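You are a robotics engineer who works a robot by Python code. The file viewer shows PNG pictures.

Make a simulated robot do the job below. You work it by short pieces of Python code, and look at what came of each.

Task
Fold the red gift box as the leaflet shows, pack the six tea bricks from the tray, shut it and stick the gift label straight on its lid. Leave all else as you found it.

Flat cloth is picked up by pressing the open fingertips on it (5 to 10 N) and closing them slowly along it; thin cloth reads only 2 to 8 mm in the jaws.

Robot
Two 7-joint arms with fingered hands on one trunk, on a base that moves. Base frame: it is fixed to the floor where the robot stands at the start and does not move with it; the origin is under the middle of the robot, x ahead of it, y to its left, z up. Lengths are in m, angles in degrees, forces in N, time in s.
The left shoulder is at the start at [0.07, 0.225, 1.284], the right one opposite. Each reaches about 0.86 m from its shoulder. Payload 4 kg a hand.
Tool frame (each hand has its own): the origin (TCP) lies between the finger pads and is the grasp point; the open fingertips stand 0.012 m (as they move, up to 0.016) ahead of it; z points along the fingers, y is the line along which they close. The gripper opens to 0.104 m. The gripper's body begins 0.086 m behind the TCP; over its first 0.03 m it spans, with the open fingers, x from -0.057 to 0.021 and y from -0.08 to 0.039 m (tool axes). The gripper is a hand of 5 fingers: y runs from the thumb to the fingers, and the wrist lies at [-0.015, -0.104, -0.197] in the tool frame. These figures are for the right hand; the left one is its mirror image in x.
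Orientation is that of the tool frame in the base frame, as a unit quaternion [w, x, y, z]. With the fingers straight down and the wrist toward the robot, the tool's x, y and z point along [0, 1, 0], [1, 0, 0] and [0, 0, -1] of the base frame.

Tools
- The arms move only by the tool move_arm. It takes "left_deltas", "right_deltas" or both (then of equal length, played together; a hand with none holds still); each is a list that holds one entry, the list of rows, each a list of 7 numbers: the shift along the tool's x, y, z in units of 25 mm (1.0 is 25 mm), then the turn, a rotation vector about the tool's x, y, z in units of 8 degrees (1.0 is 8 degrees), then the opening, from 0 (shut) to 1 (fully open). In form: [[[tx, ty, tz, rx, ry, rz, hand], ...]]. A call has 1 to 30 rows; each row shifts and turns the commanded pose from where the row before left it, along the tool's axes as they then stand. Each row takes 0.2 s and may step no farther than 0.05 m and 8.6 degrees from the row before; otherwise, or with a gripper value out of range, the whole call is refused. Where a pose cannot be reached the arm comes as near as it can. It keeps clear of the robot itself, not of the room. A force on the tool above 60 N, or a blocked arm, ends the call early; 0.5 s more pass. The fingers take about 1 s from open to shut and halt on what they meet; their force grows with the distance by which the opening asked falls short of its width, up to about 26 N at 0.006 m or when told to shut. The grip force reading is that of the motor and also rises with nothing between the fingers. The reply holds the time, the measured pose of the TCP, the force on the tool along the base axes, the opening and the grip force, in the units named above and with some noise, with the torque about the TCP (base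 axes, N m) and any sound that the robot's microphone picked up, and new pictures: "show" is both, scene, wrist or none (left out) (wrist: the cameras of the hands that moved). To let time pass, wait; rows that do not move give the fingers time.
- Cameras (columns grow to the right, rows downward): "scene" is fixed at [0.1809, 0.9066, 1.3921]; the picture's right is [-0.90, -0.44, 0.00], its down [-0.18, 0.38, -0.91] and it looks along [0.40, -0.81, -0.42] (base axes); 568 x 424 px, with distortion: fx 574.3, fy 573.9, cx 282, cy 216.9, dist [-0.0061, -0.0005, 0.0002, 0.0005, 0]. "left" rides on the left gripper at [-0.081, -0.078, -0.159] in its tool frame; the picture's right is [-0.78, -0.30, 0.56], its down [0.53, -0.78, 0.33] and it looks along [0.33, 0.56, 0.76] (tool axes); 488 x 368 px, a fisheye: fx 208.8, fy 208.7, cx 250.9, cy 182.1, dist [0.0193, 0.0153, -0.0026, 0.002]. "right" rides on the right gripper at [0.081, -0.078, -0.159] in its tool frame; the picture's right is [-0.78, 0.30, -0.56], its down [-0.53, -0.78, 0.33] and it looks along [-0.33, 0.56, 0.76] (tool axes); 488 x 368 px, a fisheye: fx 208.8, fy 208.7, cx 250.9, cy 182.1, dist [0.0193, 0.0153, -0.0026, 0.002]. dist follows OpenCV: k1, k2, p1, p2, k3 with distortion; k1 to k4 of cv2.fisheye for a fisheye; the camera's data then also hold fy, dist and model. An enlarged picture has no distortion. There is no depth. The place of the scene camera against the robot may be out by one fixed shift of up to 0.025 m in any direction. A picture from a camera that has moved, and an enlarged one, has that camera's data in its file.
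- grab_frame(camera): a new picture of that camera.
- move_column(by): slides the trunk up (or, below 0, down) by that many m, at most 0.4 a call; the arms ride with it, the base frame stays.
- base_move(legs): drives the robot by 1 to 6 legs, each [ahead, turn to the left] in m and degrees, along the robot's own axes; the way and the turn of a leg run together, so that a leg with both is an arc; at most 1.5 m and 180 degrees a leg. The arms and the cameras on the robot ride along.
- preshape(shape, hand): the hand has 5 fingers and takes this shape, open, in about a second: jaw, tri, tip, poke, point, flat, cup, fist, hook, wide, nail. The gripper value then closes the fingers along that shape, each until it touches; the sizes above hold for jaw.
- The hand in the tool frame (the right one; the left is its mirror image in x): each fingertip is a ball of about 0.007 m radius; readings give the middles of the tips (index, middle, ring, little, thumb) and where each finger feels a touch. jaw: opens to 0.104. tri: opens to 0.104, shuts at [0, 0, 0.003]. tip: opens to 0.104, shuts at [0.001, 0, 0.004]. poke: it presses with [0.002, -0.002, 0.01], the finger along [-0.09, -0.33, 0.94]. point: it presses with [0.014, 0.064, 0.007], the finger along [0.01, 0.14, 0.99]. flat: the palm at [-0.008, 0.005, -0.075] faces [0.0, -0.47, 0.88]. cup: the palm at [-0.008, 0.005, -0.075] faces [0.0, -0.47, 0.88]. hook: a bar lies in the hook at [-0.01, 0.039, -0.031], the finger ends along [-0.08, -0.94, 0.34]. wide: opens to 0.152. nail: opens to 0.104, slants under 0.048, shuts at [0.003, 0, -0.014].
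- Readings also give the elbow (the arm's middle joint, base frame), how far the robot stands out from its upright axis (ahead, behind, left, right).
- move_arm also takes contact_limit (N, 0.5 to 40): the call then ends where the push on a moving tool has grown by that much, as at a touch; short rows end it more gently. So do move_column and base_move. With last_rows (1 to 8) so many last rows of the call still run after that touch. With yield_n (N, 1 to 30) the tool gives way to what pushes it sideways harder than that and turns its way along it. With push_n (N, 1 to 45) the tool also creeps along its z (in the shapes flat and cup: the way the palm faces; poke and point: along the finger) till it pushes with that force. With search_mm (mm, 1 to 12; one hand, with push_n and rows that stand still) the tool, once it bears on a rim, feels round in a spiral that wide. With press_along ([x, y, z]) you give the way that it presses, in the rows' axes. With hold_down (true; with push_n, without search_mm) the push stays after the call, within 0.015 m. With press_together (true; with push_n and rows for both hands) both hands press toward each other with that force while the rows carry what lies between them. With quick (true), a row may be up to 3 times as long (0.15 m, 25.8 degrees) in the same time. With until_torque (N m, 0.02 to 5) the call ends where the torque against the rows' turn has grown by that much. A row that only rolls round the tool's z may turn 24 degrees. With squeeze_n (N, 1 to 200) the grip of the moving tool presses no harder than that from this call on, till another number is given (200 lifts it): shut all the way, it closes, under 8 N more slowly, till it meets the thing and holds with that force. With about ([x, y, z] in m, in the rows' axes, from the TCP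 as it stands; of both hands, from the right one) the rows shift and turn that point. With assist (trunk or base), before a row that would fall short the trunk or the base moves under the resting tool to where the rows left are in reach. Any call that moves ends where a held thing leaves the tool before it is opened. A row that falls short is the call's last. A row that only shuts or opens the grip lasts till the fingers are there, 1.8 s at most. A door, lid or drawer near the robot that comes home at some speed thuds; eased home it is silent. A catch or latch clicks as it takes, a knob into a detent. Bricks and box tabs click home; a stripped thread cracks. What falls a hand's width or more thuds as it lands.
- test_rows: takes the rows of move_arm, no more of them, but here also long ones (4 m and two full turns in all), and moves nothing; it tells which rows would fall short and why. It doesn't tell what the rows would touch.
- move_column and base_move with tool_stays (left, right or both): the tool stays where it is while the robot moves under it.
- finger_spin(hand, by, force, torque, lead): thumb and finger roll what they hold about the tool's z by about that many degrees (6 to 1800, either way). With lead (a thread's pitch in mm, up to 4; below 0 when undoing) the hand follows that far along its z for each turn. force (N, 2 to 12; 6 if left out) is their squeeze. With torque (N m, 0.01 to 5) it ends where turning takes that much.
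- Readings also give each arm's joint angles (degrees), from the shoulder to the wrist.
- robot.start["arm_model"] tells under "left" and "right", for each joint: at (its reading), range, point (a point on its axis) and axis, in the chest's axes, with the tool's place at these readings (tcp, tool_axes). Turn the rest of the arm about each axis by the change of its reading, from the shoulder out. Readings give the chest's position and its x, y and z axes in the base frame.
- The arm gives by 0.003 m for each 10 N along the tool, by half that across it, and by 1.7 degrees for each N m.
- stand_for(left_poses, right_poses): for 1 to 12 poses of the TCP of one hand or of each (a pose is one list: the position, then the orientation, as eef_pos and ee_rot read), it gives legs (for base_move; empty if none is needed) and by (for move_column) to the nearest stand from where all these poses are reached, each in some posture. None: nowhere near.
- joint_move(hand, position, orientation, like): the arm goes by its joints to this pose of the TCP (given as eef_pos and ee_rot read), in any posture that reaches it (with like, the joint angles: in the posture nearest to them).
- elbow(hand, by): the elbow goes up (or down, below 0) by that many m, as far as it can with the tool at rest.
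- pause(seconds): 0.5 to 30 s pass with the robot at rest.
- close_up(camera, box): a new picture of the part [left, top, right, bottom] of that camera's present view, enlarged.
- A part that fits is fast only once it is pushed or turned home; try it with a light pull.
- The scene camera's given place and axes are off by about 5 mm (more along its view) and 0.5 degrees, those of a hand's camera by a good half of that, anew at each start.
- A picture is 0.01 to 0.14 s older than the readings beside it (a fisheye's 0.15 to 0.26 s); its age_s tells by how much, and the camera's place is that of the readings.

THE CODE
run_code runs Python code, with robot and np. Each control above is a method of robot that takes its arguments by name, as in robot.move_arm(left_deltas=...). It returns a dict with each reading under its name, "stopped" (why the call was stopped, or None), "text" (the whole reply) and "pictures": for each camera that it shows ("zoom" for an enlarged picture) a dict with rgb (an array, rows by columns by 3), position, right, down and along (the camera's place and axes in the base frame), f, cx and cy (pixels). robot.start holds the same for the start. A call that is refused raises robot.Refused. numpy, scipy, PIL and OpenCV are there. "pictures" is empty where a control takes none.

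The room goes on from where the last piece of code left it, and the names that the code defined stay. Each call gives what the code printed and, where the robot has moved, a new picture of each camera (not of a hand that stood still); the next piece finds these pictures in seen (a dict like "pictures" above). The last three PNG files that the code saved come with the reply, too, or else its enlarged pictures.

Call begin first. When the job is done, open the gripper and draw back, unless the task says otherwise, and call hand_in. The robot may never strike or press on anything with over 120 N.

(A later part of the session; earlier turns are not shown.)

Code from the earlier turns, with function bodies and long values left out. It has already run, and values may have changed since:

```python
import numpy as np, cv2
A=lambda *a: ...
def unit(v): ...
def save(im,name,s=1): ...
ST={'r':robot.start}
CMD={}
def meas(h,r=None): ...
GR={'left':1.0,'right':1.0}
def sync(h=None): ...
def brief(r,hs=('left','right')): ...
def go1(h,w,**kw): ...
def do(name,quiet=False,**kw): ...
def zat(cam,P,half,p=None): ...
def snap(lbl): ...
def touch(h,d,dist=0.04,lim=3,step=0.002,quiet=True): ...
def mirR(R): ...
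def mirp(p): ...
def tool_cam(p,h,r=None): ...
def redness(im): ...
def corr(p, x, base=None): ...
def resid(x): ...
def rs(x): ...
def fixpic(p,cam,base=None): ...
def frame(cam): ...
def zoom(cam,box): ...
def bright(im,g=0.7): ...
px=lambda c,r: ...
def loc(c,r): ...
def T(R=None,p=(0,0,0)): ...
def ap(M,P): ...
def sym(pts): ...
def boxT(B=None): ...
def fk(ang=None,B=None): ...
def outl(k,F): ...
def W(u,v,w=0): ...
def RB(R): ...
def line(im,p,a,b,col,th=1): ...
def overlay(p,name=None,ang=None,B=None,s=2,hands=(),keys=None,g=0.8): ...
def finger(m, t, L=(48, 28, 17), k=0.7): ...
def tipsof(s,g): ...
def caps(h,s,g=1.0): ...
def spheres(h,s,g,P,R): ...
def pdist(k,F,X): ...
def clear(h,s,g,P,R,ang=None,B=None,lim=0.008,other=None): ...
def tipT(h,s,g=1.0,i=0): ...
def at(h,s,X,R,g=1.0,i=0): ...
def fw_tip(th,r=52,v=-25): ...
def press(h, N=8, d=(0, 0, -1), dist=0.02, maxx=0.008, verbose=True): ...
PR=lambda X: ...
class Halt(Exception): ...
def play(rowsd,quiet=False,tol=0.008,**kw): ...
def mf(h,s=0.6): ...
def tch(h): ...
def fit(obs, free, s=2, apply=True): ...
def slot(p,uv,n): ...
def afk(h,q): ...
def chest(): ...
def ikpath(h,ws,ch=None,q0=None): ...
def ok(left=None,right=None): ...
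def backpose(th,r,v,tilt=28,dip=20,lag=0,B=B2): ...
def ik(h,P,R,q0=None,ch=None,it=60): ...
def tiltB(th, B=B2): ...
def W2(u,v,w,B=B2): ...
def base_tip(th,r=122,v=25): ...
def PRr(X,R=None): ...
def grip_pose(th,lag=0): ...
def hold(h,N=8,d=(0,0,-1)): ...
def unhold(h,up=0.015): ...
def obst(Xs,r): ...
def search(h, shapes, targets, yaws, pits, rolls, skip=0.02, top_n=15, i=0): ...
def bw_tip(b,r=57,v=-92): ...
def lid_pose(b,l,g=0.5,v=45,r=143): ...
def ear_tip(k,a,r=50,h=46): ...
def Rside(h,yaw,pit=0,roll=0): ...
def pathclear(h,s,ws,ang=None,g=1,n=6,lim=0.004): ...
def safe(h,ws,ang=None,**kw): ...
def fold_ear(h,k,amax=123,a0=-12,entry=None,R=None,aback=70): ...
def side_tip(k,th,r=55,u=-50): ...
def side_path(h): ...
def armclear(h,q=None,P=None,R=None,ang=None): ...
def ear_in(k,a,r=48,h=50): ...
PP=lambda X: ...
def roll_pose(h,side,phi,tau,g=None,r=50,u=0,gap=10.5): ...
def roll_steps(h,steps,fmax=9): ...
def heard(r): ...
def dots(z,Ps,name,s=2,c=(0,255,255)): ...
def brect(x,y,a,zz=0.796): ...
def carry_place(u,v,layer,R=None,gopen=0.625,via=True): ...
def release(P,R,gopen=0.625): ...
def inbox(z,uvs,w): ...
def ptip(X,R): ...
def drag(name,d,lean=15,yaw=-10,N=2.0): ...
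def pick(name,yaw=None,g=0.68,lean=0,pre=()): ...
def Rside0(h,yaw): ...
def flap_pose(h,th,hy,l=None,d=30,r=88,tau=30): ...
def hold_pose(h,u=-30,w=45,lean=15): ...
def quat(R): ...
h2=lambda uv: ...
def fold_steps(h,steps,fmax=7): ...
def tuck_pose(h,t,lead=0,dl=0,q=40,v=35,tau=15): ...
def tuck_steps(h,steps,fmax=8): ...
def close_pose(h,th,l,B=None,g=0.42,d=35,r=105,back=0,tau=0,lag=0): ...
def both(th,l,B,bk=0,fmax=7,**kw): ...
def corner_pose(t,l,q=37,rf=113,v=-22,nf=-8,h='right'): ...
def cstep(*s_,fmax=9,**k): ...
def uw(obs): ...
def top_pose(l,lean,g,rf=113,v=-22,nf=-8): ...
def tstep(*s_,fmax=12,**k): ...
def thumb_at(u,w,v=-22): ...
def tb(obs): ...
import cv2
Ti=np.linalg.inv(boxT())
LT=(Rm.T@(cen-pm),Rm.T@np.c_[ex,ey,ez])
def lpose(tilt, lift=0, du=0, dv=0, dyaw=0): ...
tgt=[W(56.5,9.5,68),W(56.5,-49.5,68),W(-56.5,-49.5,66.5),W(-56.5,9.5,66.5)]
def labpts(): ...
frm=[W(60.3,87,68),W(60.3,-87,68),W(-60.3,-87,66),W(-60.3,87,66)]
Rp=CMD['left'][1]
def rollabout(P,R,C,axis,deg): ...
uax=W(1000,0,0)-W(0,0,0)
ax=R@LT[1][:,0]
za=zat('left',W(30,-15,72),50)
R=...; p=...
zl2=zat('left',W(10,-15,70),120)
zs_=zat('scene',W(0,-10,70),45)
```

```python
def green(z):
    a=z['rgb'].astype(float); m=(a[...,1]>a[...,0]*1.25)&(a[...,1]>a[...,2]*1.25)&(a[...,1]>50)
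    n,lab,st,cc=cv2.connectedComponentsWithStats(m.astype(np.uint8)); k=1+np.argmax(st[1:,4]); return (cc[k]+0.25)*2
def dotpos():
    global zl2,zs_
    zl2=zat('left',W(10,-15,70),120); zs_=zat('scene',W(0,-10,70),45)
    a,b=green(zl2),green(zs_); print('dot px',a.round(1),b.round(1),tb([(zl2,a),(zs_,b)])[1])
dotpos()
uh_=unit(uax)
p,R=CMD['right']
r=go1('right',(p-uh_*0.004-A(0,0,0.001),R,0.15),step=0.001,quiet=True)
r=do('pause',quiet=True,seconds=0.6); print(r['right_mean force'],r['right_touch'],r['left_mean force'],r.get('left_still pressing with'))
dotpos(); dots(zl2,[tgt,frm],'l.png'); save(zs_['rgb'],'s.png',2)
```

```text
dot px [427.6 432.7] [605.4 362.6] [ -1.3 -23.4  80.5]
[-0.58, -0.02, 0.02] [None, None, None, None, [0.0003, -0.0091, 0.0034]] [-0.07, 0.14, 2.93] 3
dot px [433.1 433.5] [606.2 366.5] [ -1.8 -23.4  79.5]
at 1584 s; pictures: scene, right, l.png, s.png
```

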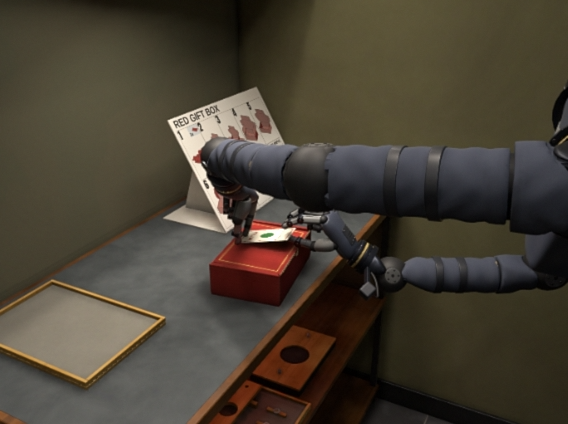

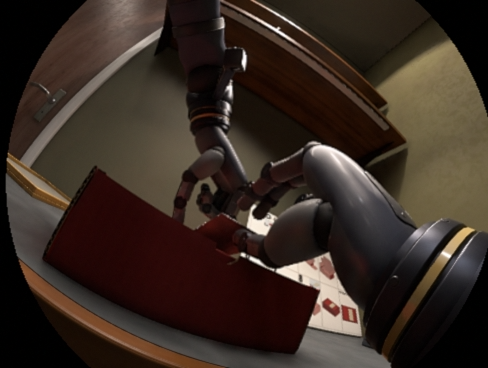

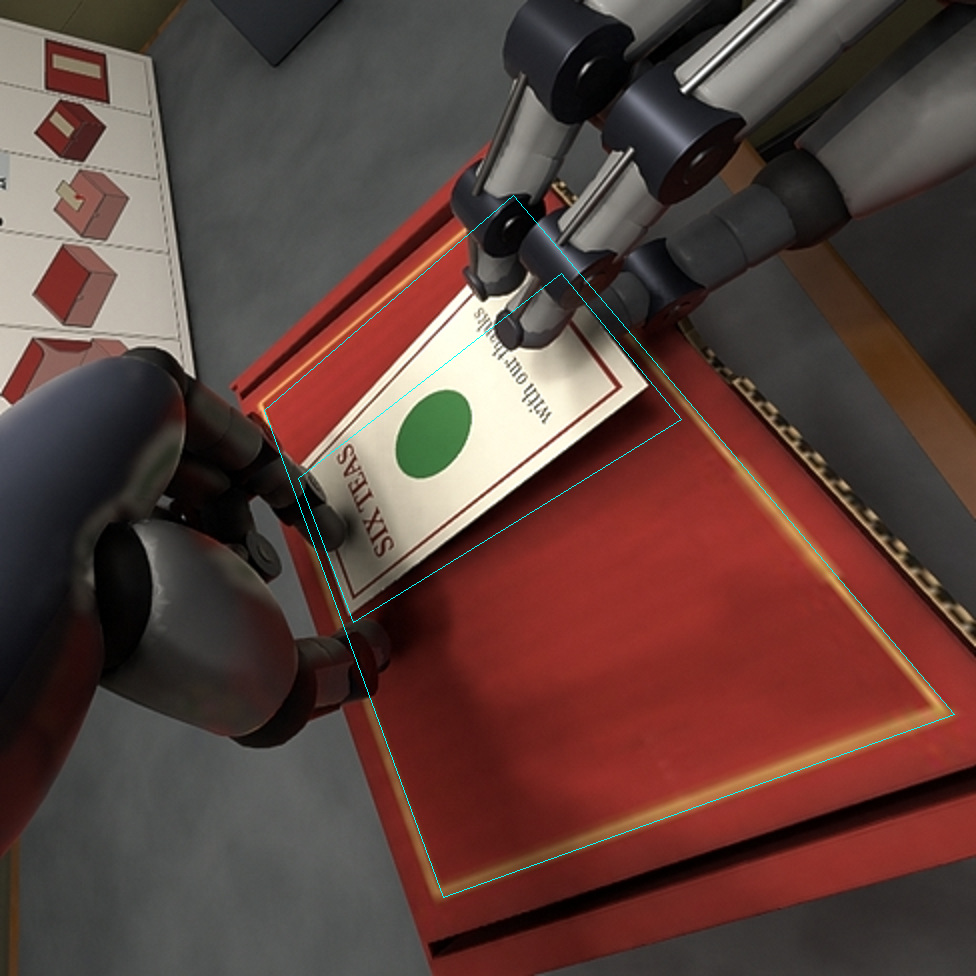

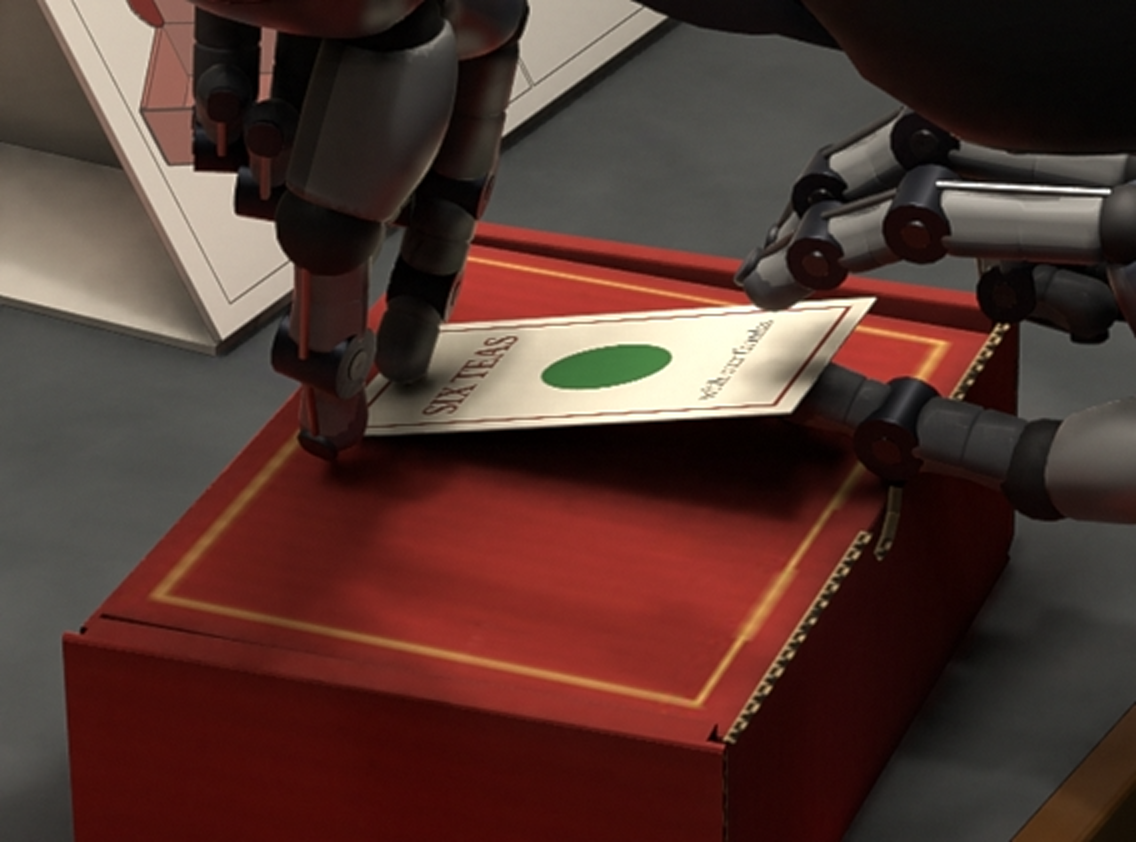

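```python
for du,dz in ((0.006,0.0015),(0.005,0.001)):
    p,R=CMD['right']
    r=go1('right',(p-uh_*du-A(0,0,dz),R,0.15),step=0.001,quiet=True)
    r=do('pause',quiet=True,seconds=0.6); print(r['right_mean force'],r['right_touch'],r['left_mean force'],r.get('left_still pressing with')); heard(r)
    dotpos()
dots(zl2,[tgt,frm],'l.png'); save(zs_['rgb'],'s.png',2)
```

```text
[0.14, -0.13, -0.57] [None, None, None, None, [-0.0001, -0.0093, 0.0027]] [0.27, 0.56, 2.18] 3
dot px [433.9 433.1] [607.6 369.9] [ -2.1 -23.2  78.8]
Traceback (most recent call last):
  File "code215", line 4, in <module>
    r=do('pause',quiet=True,seconds=0.6); print(r['right_mean force'],r['right_touch'],r['left_mean force'],r.get('left_still pressing with')); heard(r)
                                                                      ~^^^^^^^^^^^^^^^
KeyError: 'right_touch'
at 1589 s; pictures: scene, right, 2124_zoom.png, 2126_zoom.png
```

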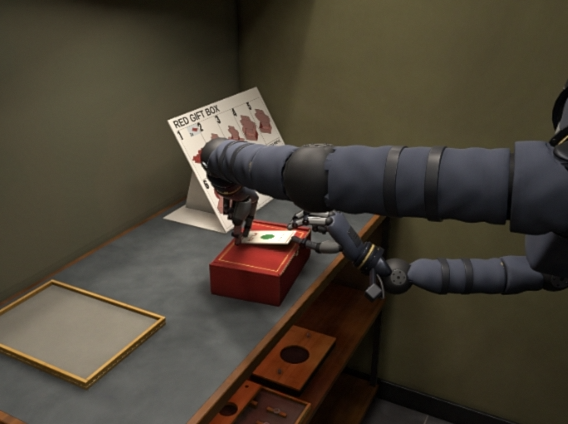

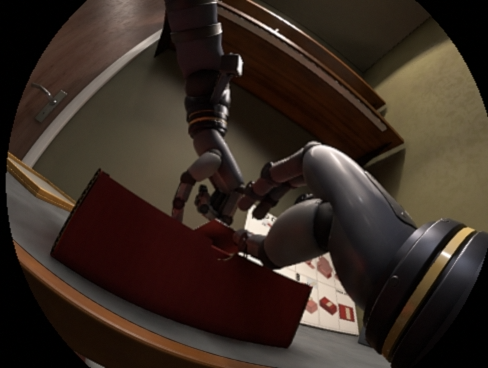

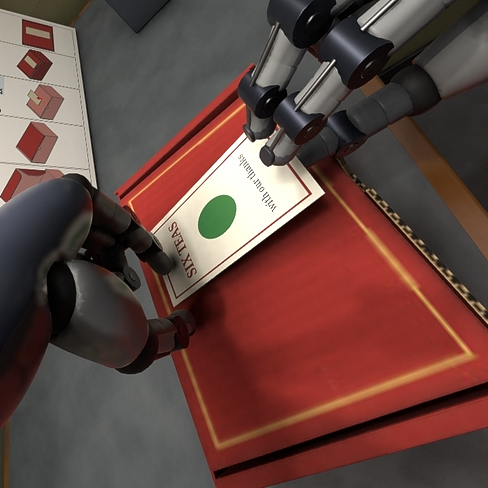

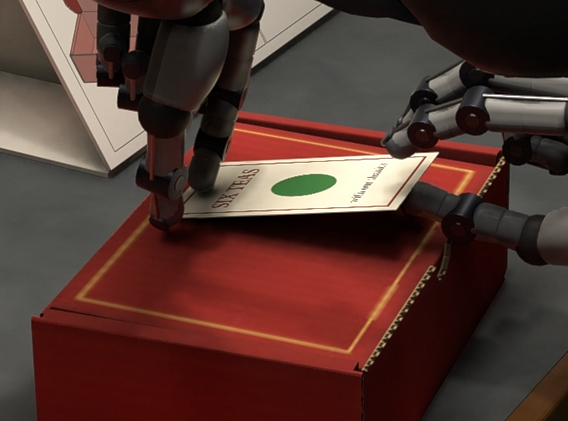

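```python
r=do('pause',quiet=True,seconds=0.6); brief(r,('right','left'))
dotpos(); dots(zl2,[tgt,frm],'l.png'); save(zs_['rgb'],'s.png',2)
```

```text
t=1589.3 stop=None
 R p=[ 0.6343 -0.0531  0.8814] z=[ 0.98  0.13 -0.15] y=[0.15 0.02 0.99] F=[-0.5, 0.4, 0.1] op=0.0164 gf=0.1
 L p=[ 0.7376 -0.0181  0.866 ] z=[ 0.08  0.06 -0.99] y=[ 0.13 -0.99 -0.05] F=[-0.3, 0.2, 2.2] op=0.0275 gf=0.1
   | left_mean force: [0.18, 0.02, 2.5]
   | left_still pressing with: 3
   | left_touch: [[-0.0023, 0.0218, 0.0108], -, -, -, -]
   | right_mean force: [-0.52, 0.06, -0.51]
   | right_touch: [-, -, -, -, [0.0003, -0.0123, 0.0074]]
dot px [438.5 433.8] [609.8 381.3] [ -2.3 -23.6  75.8]
at 1589 s; pictures: scene, l.png, s.png
```

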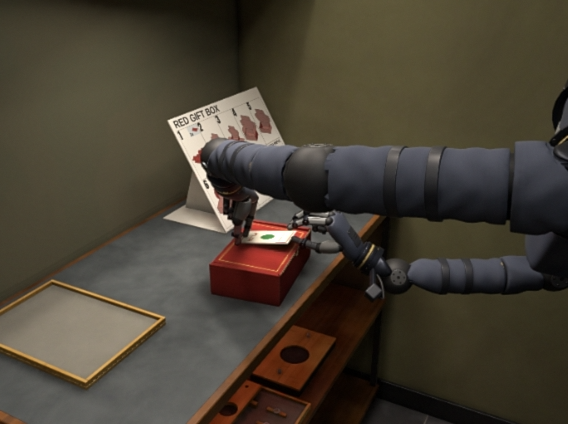

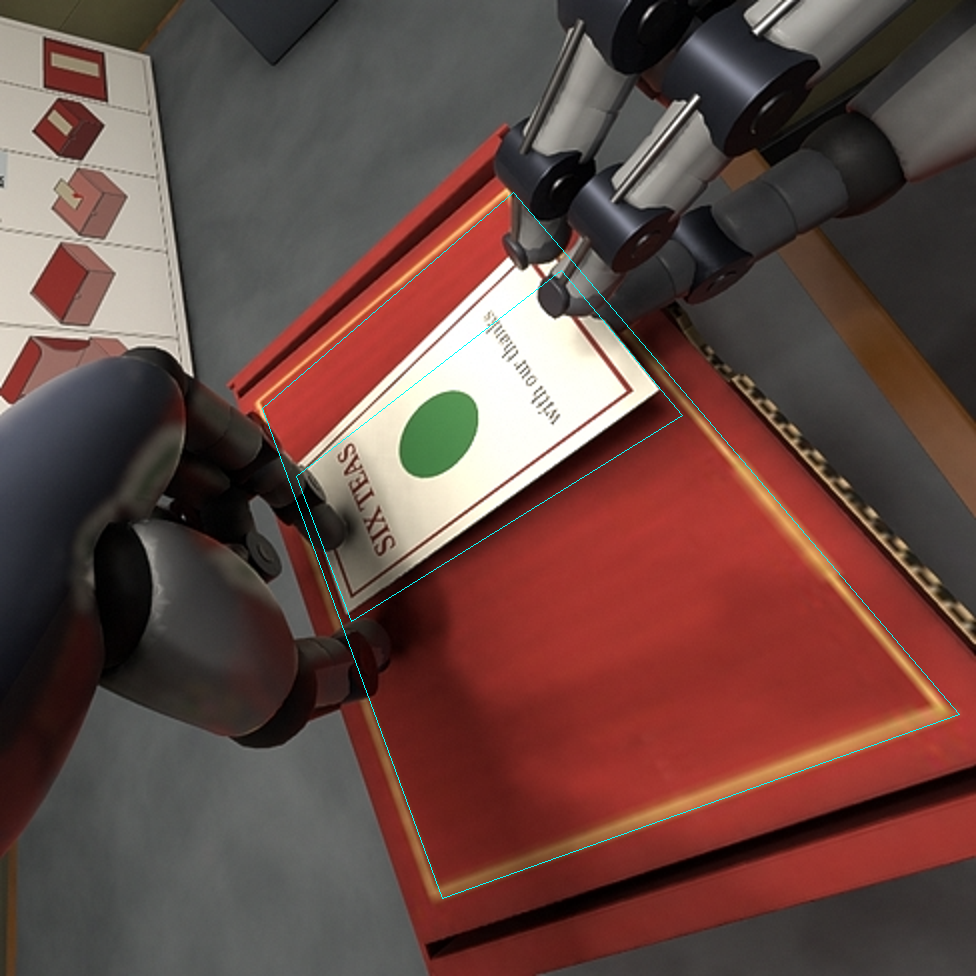

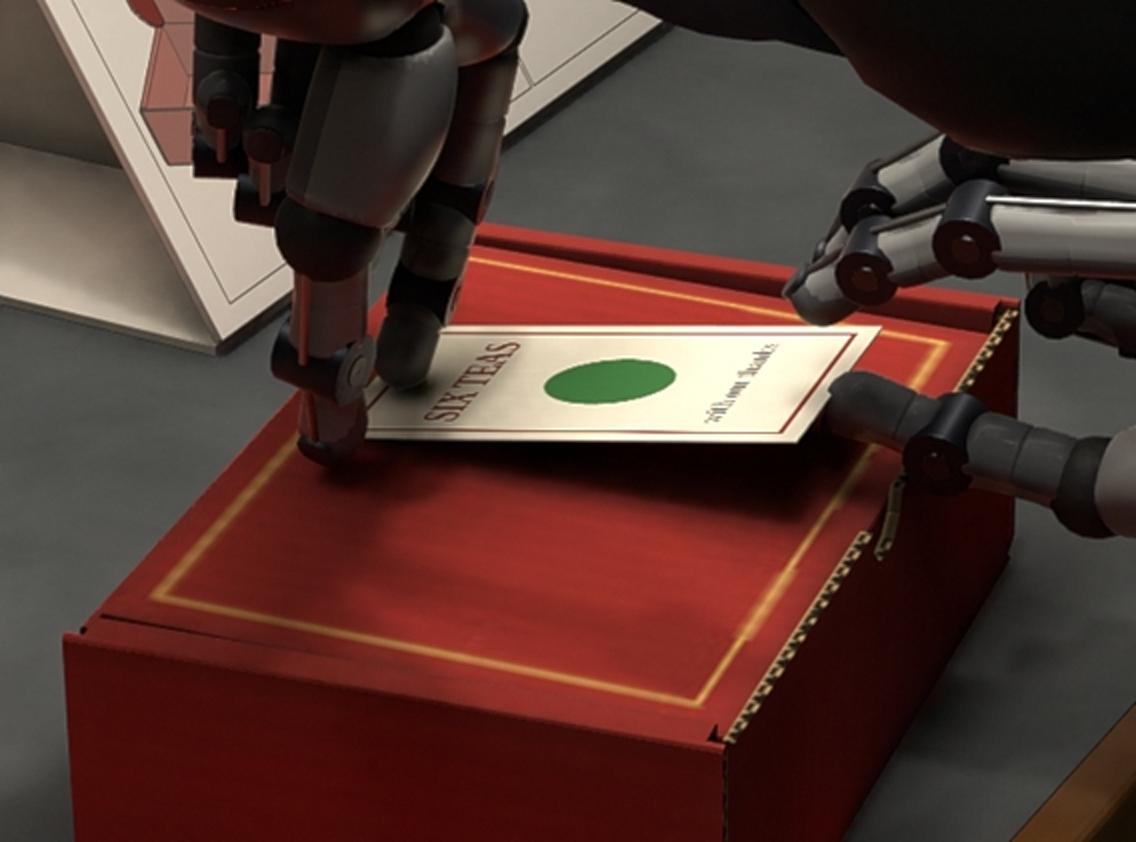

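```python
print('frame',inbox(zl2,[(437,893),(259,404)],68),inbox(zl2,[(947,711),(511,193)],66))
print('FL',inbox(zl2,[(350,613)],68.8),'NL',inbox(zl2,[(660,388)],84.5),tb([(zl2,(660,388)),(zs_,(798,442))])[1])
for du,dz in ((0.004,0.0008),(0.005,0.0005)):
    p,R=CMD['right']
    r=go1('right',(p-uh_*du-A(0,0,dz),R,0.15),step=0.0008,quiet=True); heard(r)
    r=do('pause',quiet=True,seconds=0.6); print(r['right_mean force'],r.get('right_touch'),r['left_mean force'],r.get('left_still pressing with')); heard(r)
    dotpos()
dots(zl2,[tgt,frm],'l.png'); save(zs_['rgb'],'s.png',2)
```

```text
frame [array([[61.3, 85.4, 68. ]]), array([[ 61.4, -90.2,  68. ]])] [array([[-59. ,  85.9,  66. ]]), array([[-59.5, -87.5,  66. ]])]
FL [array([[55.4,  7.1, 68.8]])] NL [array([[-55.6,   7.4,  84.5]])] [-56.5   6.8  84.3]
[0.01, -0.39, 0.05] [None, None, None, None, [-0.0053, -0.0178, 0.0113]] [0.11, 0.14, 3.36] 3
dot px [446.2 436.8] [612.3 397.4] [ -3.3 -22.8  72.3]
[0.01, -0.31, 0.42] None [-0.92, 0.06, 2.4] 3
dot px [465.4 453.1] [614.  426.5] [ -4.1 -20.2  66.3]
at 1594 s; pictures: scene, right, l.png, s.png
```

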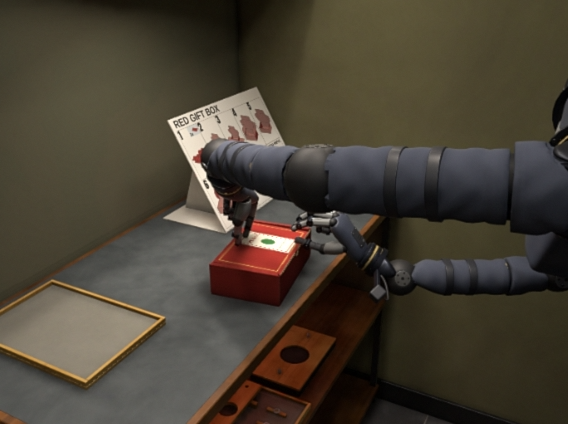

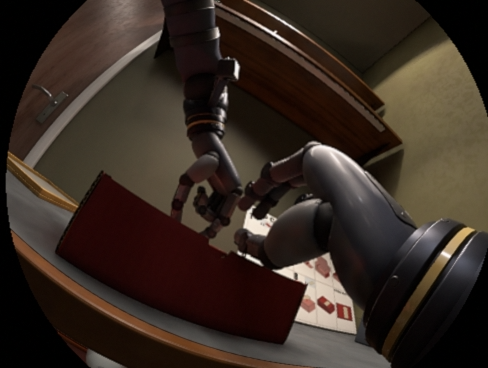

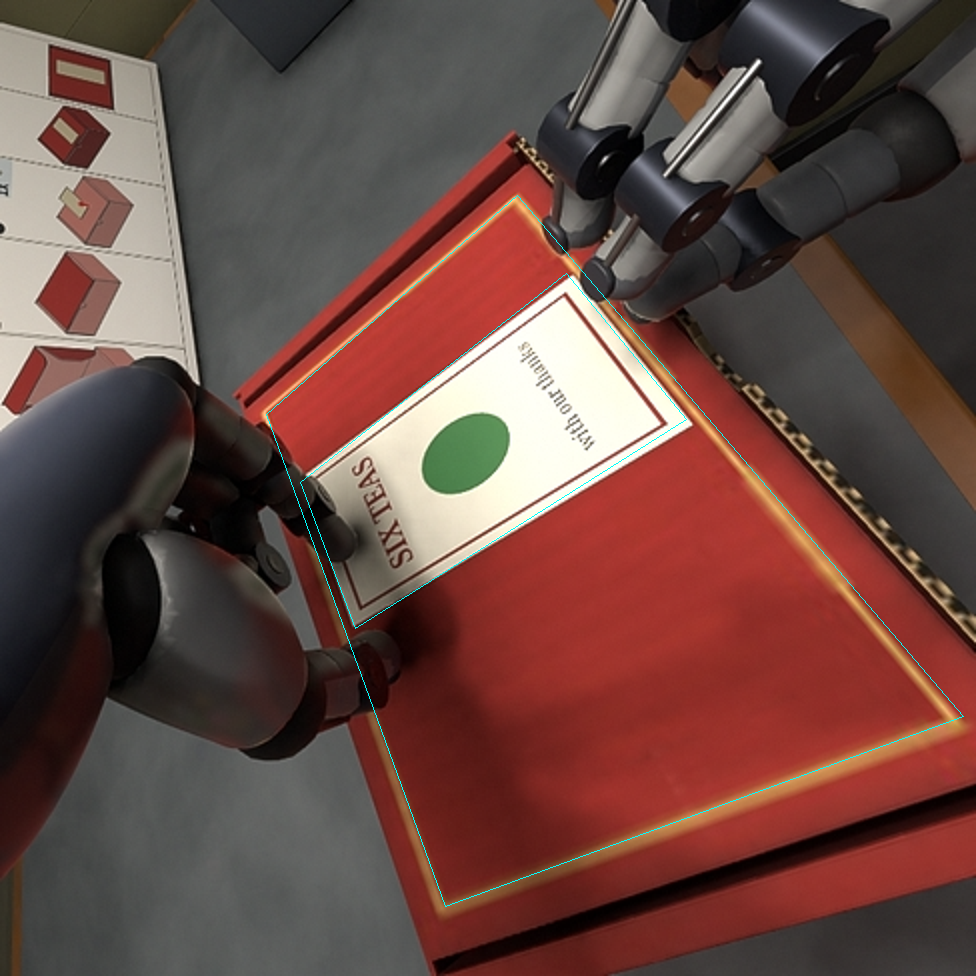

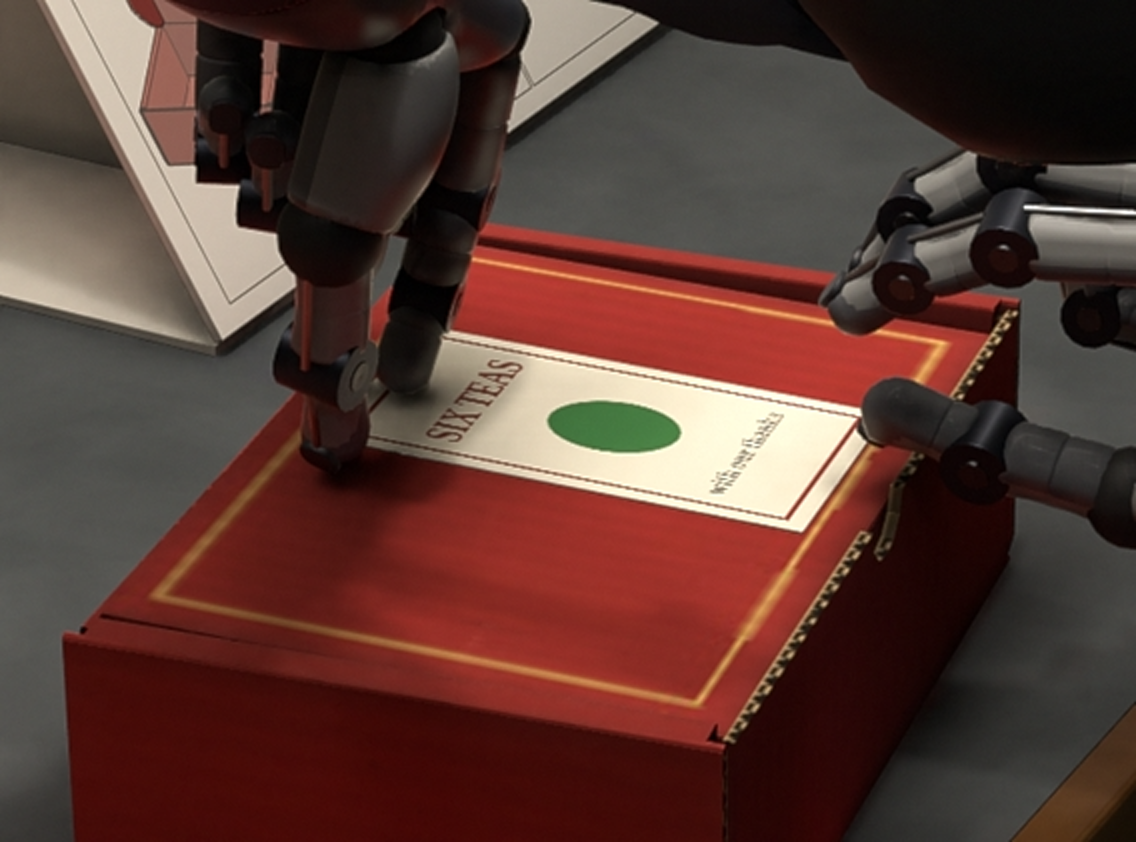

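```python
p,R=CMD['right']
r=safe('right',(p-uh_*0.04+A(0,0,0.01),R,0.15),step=0.008)
unhold('left',0.012)
r=safe('left',[(W(45,2,130),Rp,0.25),(W(70,-40,150),Rp,0.25)],step=0.015); heard(r)
do('pause',quiet=True,seconds=0.8)
zl2=zat('left',W(0,0,68),112); save(zl2['rgb'],'l.png',2)
zs_=zat('scene',W(0,0,60),50); save(zs_['rgb'],'s.png',2)
```

```text
at 1599 s; pictures: scene, right, left, l.png, s.png
```

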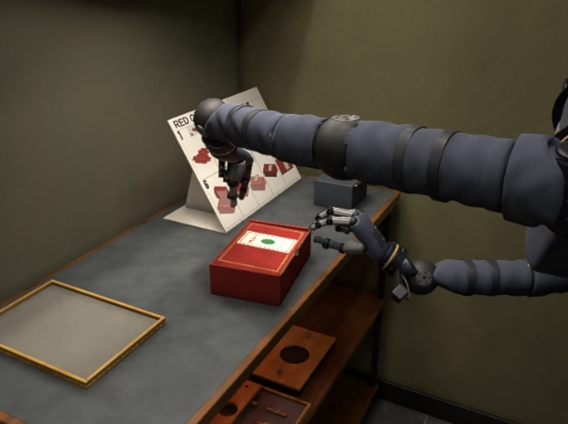

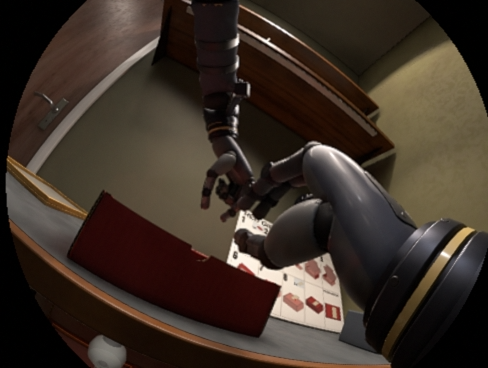

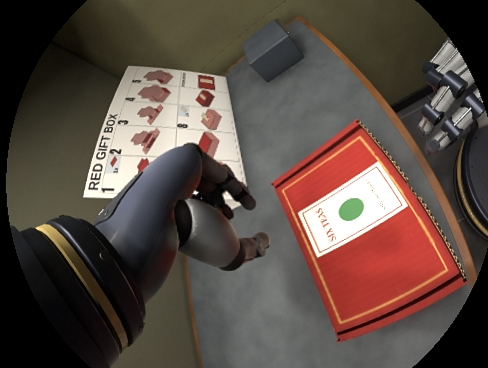

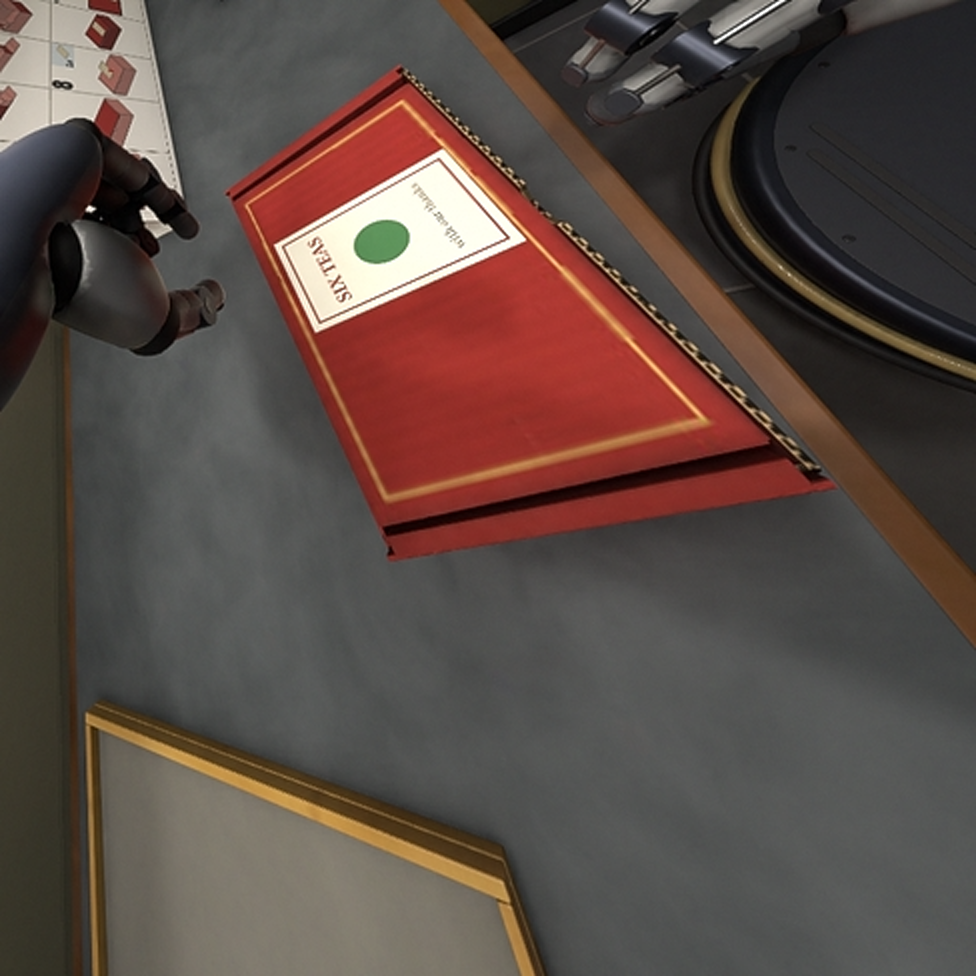

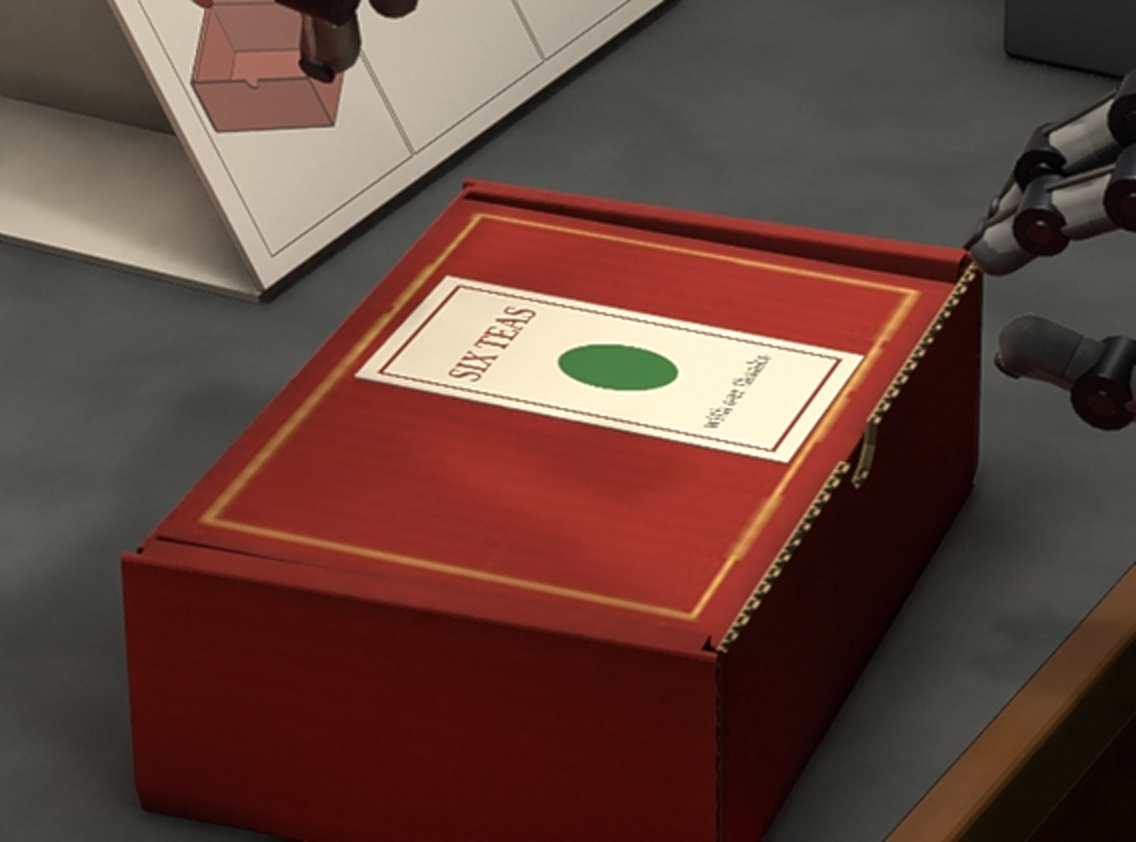

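```python
FRM=np.float32([(60.3,87),(60.3,-87),(-60.3,-87),(-60.3,87)])
def lab_meas(fr,lb):
    H=cv2.getPerspectiveTransform(np.float32(fr),FRM); q=cv2.perspectiveTransform(np.float32([lb]),H)[0]
    d=(q[0]+q[1]-q[2]-q[3])/2; e=(q[0]+q[3]-q[1]-q[2])/2
    print(q.round(1).tolist(),'centre',q.mean(0).round(1),'yaw',np.degrees(np.arctan2(d[1],d[0])).round(2),np.degrees(np.arctan2(-e[0],e[1])).round(2)); return H
H1=lab_meas([(387,499),(246,205),(403,101),(709,422)],[(315,333),(274,244),(443,149),(526,240)])
H2=lab_meas([(204,521),(479,215),(917,292),(696,616)],[(356,377),(447,276),(864,356),(788,462)])
def rect(z,H,name):
    S=np.array([[0,-4,500],[-4,0,340],[0,0,1.]]); im=cv2.resize(z['rgb'],None,fx=2,fy=2,interpolation=cv2.INTER_CUBIC)
    save(cv2.warpPerspective(im,S@H,(1000,680)),name,1)
rect(zl2,H1,'a.png'); rect(zs_,H2,'b.png')
```

```text
[[56.0, 9.300000190734863], [54.29999923706055, -50.400001525878906], [-58.29999923706055, -48.0], [-57.400001525878906, 10.5]] centre [ -1.3 -19.6] yaw -0.93 -1.22
[[55.20000076293945, 8.600000381469727], [54.900001525878906, -50.79999923706055], [-58.099998474121094, -48.099998474121094], [-57.400001525878906, 11.0]] centre [ -1.4 -19.8] yaw -1.33 -0.49
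at 1599 s; pictures: a.png, b.png
```

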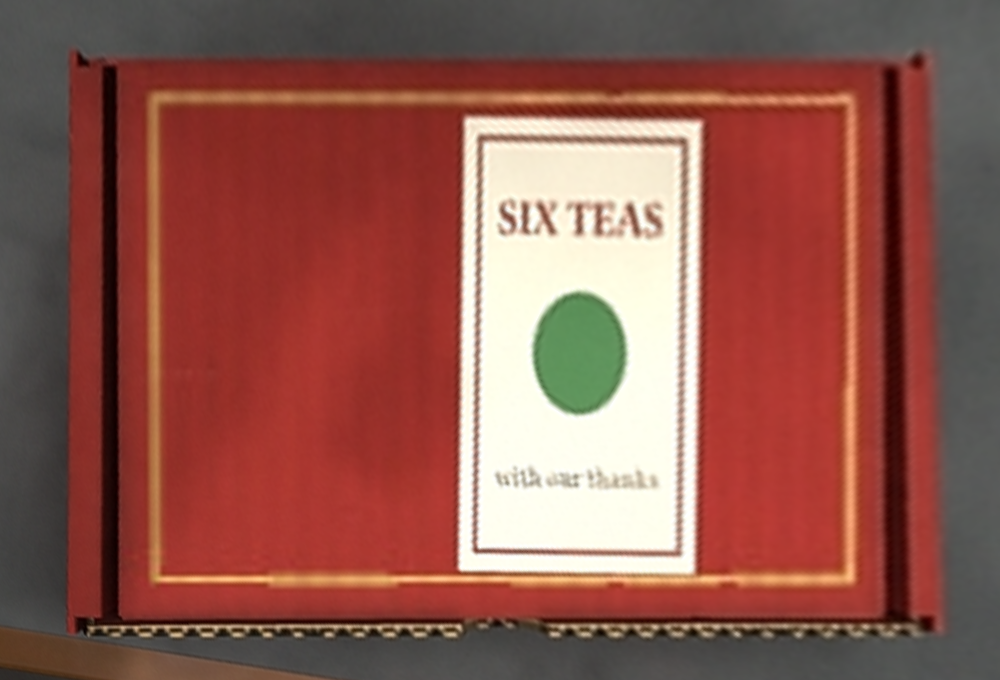

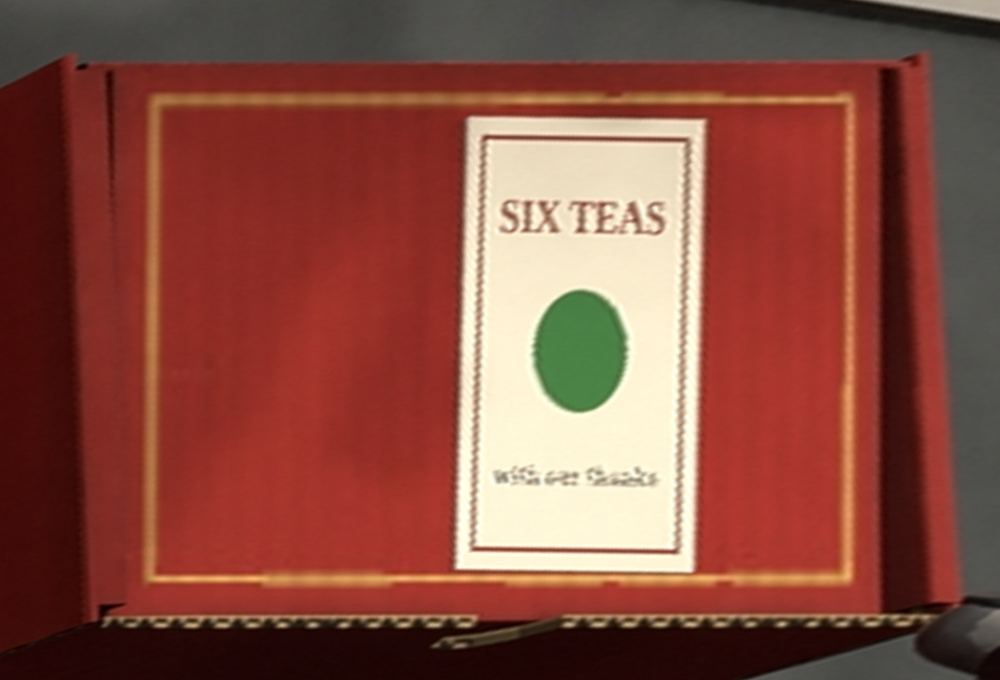

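```python
p,R=CMD['right']; vh_=unit(W(0,1000,0)-W(0,0,0))
r=safe('right',(p-uh_*0.03-vh_*0.05+A(0,0,0.01),R,0.3),step=0.015)
Rq=Rside('left',-90,0,0)
print([ok(left=[(W(u,v,80),Rq,0.0)]) for u,v in ((46,-40),(46,0),(-48,-40),(-48,0),(0,-20))])
r=safe('left',[(W(0,-20,130),Rq,0.03),(W(-1,-20,90),Rq,0.03)],step=0.015)
press('left',N=8,dist=0.016,verbose=True); heard(ST['r'])
r=do('pause',quiet=True,seconds=2.0); heard(r); print(r['left_mean force'],np.round(ap(Ti,meas('left')[0])*1000,1))
zs_=zat('scene',W(0,0,60),50); save(zs_['rgb'],'s.png',2)
```

```text
[True, True, True, True, True]
pressed 7.3 extra 0.0072
t=1611.3 stop=None
 L p=[ 0.6944 -0.046   0.8604] z=[ 0.  0. -1.] y=[ 0.13 -0.99 -0.  ] F=[0.3, 1.1, 7.9] op=0.0040 gf=4.4
   | left_mean force: [-0.12, 0.15, 8.01]
   | left_touch: [[-0.0026, 0.0046, 0.0077], -, -, -, [-0.0021, -0.0061, 0.0076]]
   | right_mean force: [0.05, 0.18, 0.07]
[0.03, 0.22, 9.07] [  0.1 -21.8  78.3]
at 1613 s; pictures: scene, right, left, s.png
```

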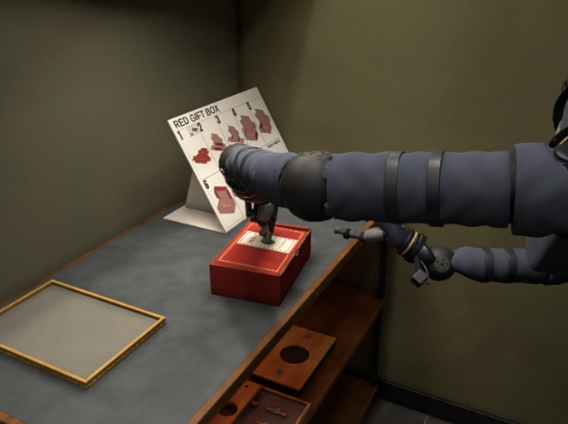

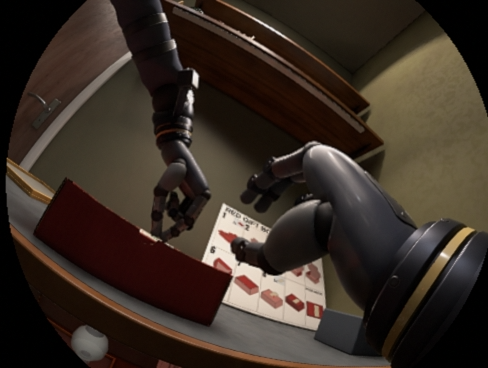

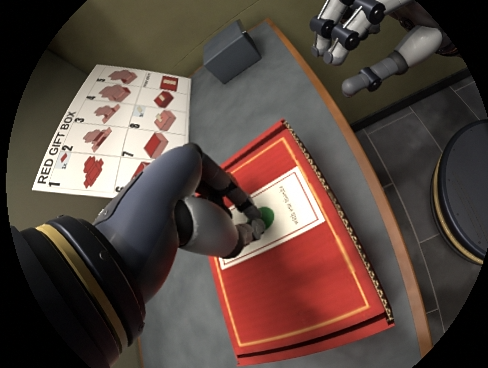

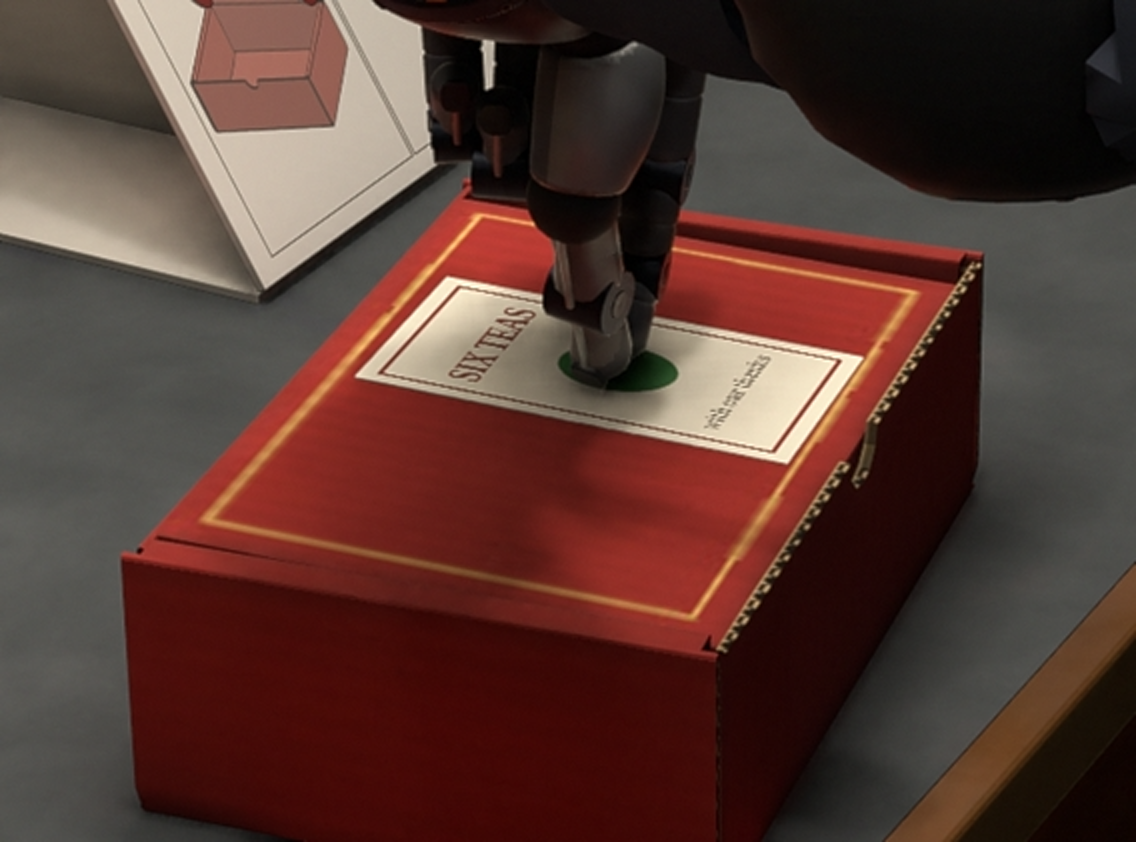

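```python
def up(w=92):
    p,R=CMD['left']; b=ap(Ti,p)*1000; go1('left',(W(b[0],b[1],w),R,0.03),step=0.004,quiet=True)
up()
for u,v in ((23,-19),(44,-19),(44,-3),(44,-35),(0,-36),(0,-3),(-25,-18),(-47,-18),(-47,-2),(-47,-34)):
    go1('left',(W(u,v,92),Rq,0.03),step=0.012,quiet=True)
    go1('left',(W(u,v,86),Rq,0.03),step=0.004,quiet=True)
    okp=press('left',N=7,dist=0.012,verbose=False); heard(ST['r'])
    r=do('pause',quiet=True,seconds=1.2); heard(r); print((u,v),okp,r['left_mean force'],np.round(ap(Ti,meas('left')[0])*1000,1))
    up()
r=safe('left',[(W(-20,-30,130),Rq,0.03),(W(70,-40,150),Rp,0.25)],step=0.015); heard(r)
do('pause',quiet=True,seconds=0.8)
zl2=zat('left',W(0,-15,68),85); save(zl2['rgb'],'l.png',2)
zs_=zat('scene',W(0,0,60),50); save(zs_['rgb'],'s.png',2)
```

```text
t=1614.4 stop=stopped in row 4 (left hand): the held thing left the tool; the commanded pose is now the measured one
 L p=[ 0.6943 -0.0446  0.8615] z=[-0.    0.01 -1.  ] y=[ 0.13 -0.99 -0.01] F=[-0.3, 0.2, 0.6] op=0.0044 gf=0.0
   | left joints allow a turn about the tool's z of: [20.0, -30.0]
   | stopped in row 4 (left hand): the held thing left the tool; the commanded pose is now the measured one
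Traceback (most recent call last):
  File "code221", line 3, in <module>
    up()
    ~~^^
  File "code221", line 2, in up
    p,R=CMD['left']; b=ap(Ti,p)*1000; go1('left',(W(b[0],b[1],w),R,0.03),step=0.004,quiet=True)
                                      ~~~^^^^^^^^^^^^^^^^^^^^^^^^^^^^^^^^^^^^^^^^^^^^^^^^^^^^^^
  File "code23", line 10, in play
    if r['stopped'] and not any(k in kw for k in ('contact_limit','until_torque')): raise Halt(r['stopped'])
                                                                                    ^^^^^^^^^^^^^^^^^^^^^^^^
Halt: stopped in row 4 (left hand): the held thing left the tool; the commanded pose is now the measured one
at 1614 s; pictures: scene
```

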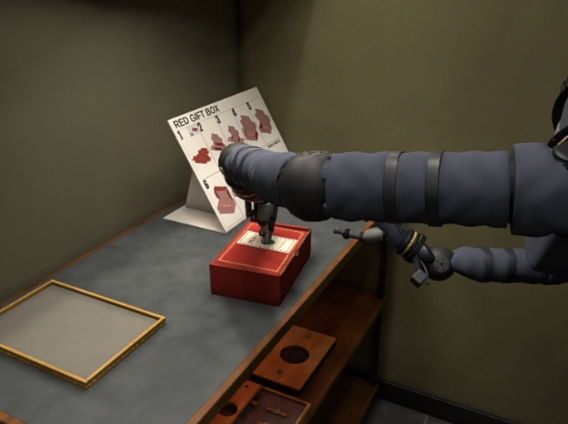

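```python
sync('left'); print(np.round(ap(Ti,CMD['left'][0])*1000,1),GR)
r=safe('left',[(W(0,-20,95),Rq,0.03)],step=0.004)
r=safe('left',[(W(0,-20,125),Rq,0.25),(W(70,-40,150),Rp,0.25)],step=0.015); heard(r)
do('pause',quiet=True,seconds=0.8)
zl2=zat('left',W(0,-15,68),85); save(zl2['rgb'],'l.png',2)
zs_=zat('scene',W(0,0,60),50); save(zs_['rgb'],'s.png',2)
```

```text
[ -0.1 -19.2  79.5] {'left': 0.03, 'right': 0.3}
  near (0, np.float64(0.17), {'lid': ('i2', 4)})
Traceback (most recent call last):
  File "code222", line 2, in <module>
    r=safe('left',[(W(0,-20,95),Rq,0.03)],step=0.004)
  File "code67", line 18, in safe
    assert pathclear(h,ST['r'][h+'_shape'],ws,ang,GR[h]),'path'; assert ok(**{h:ws}),'reach'
           ~~~~~~~~~^^^^^^^^^^^^^^^^^^^^^^^^^^^^^^^^^^^^
AssertionError: path
at 1614 s; pictures: none, as the robot has not moved
```

```python
r=go1('left',(W(0,-20,95),Rq,0.03),step=0.004,quiet=True)
r=safe('left',[(W(0,-20,125),Rq,0.25),(W(70,-40,150),Rp,0.25)],step=0.015); heard(r)
do('pause',quiet=True,seconds=0.8)
zl2=zat('left',W(0,-15,68),85); save(zl2['rgb'],'l.png',2)
zs_=zat('scene',W(0,0,60),50); save(zs_['rgb'],'s.png',2)
```

```text
at 1619 s; pictures: scene, left, l.png, s.png
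```

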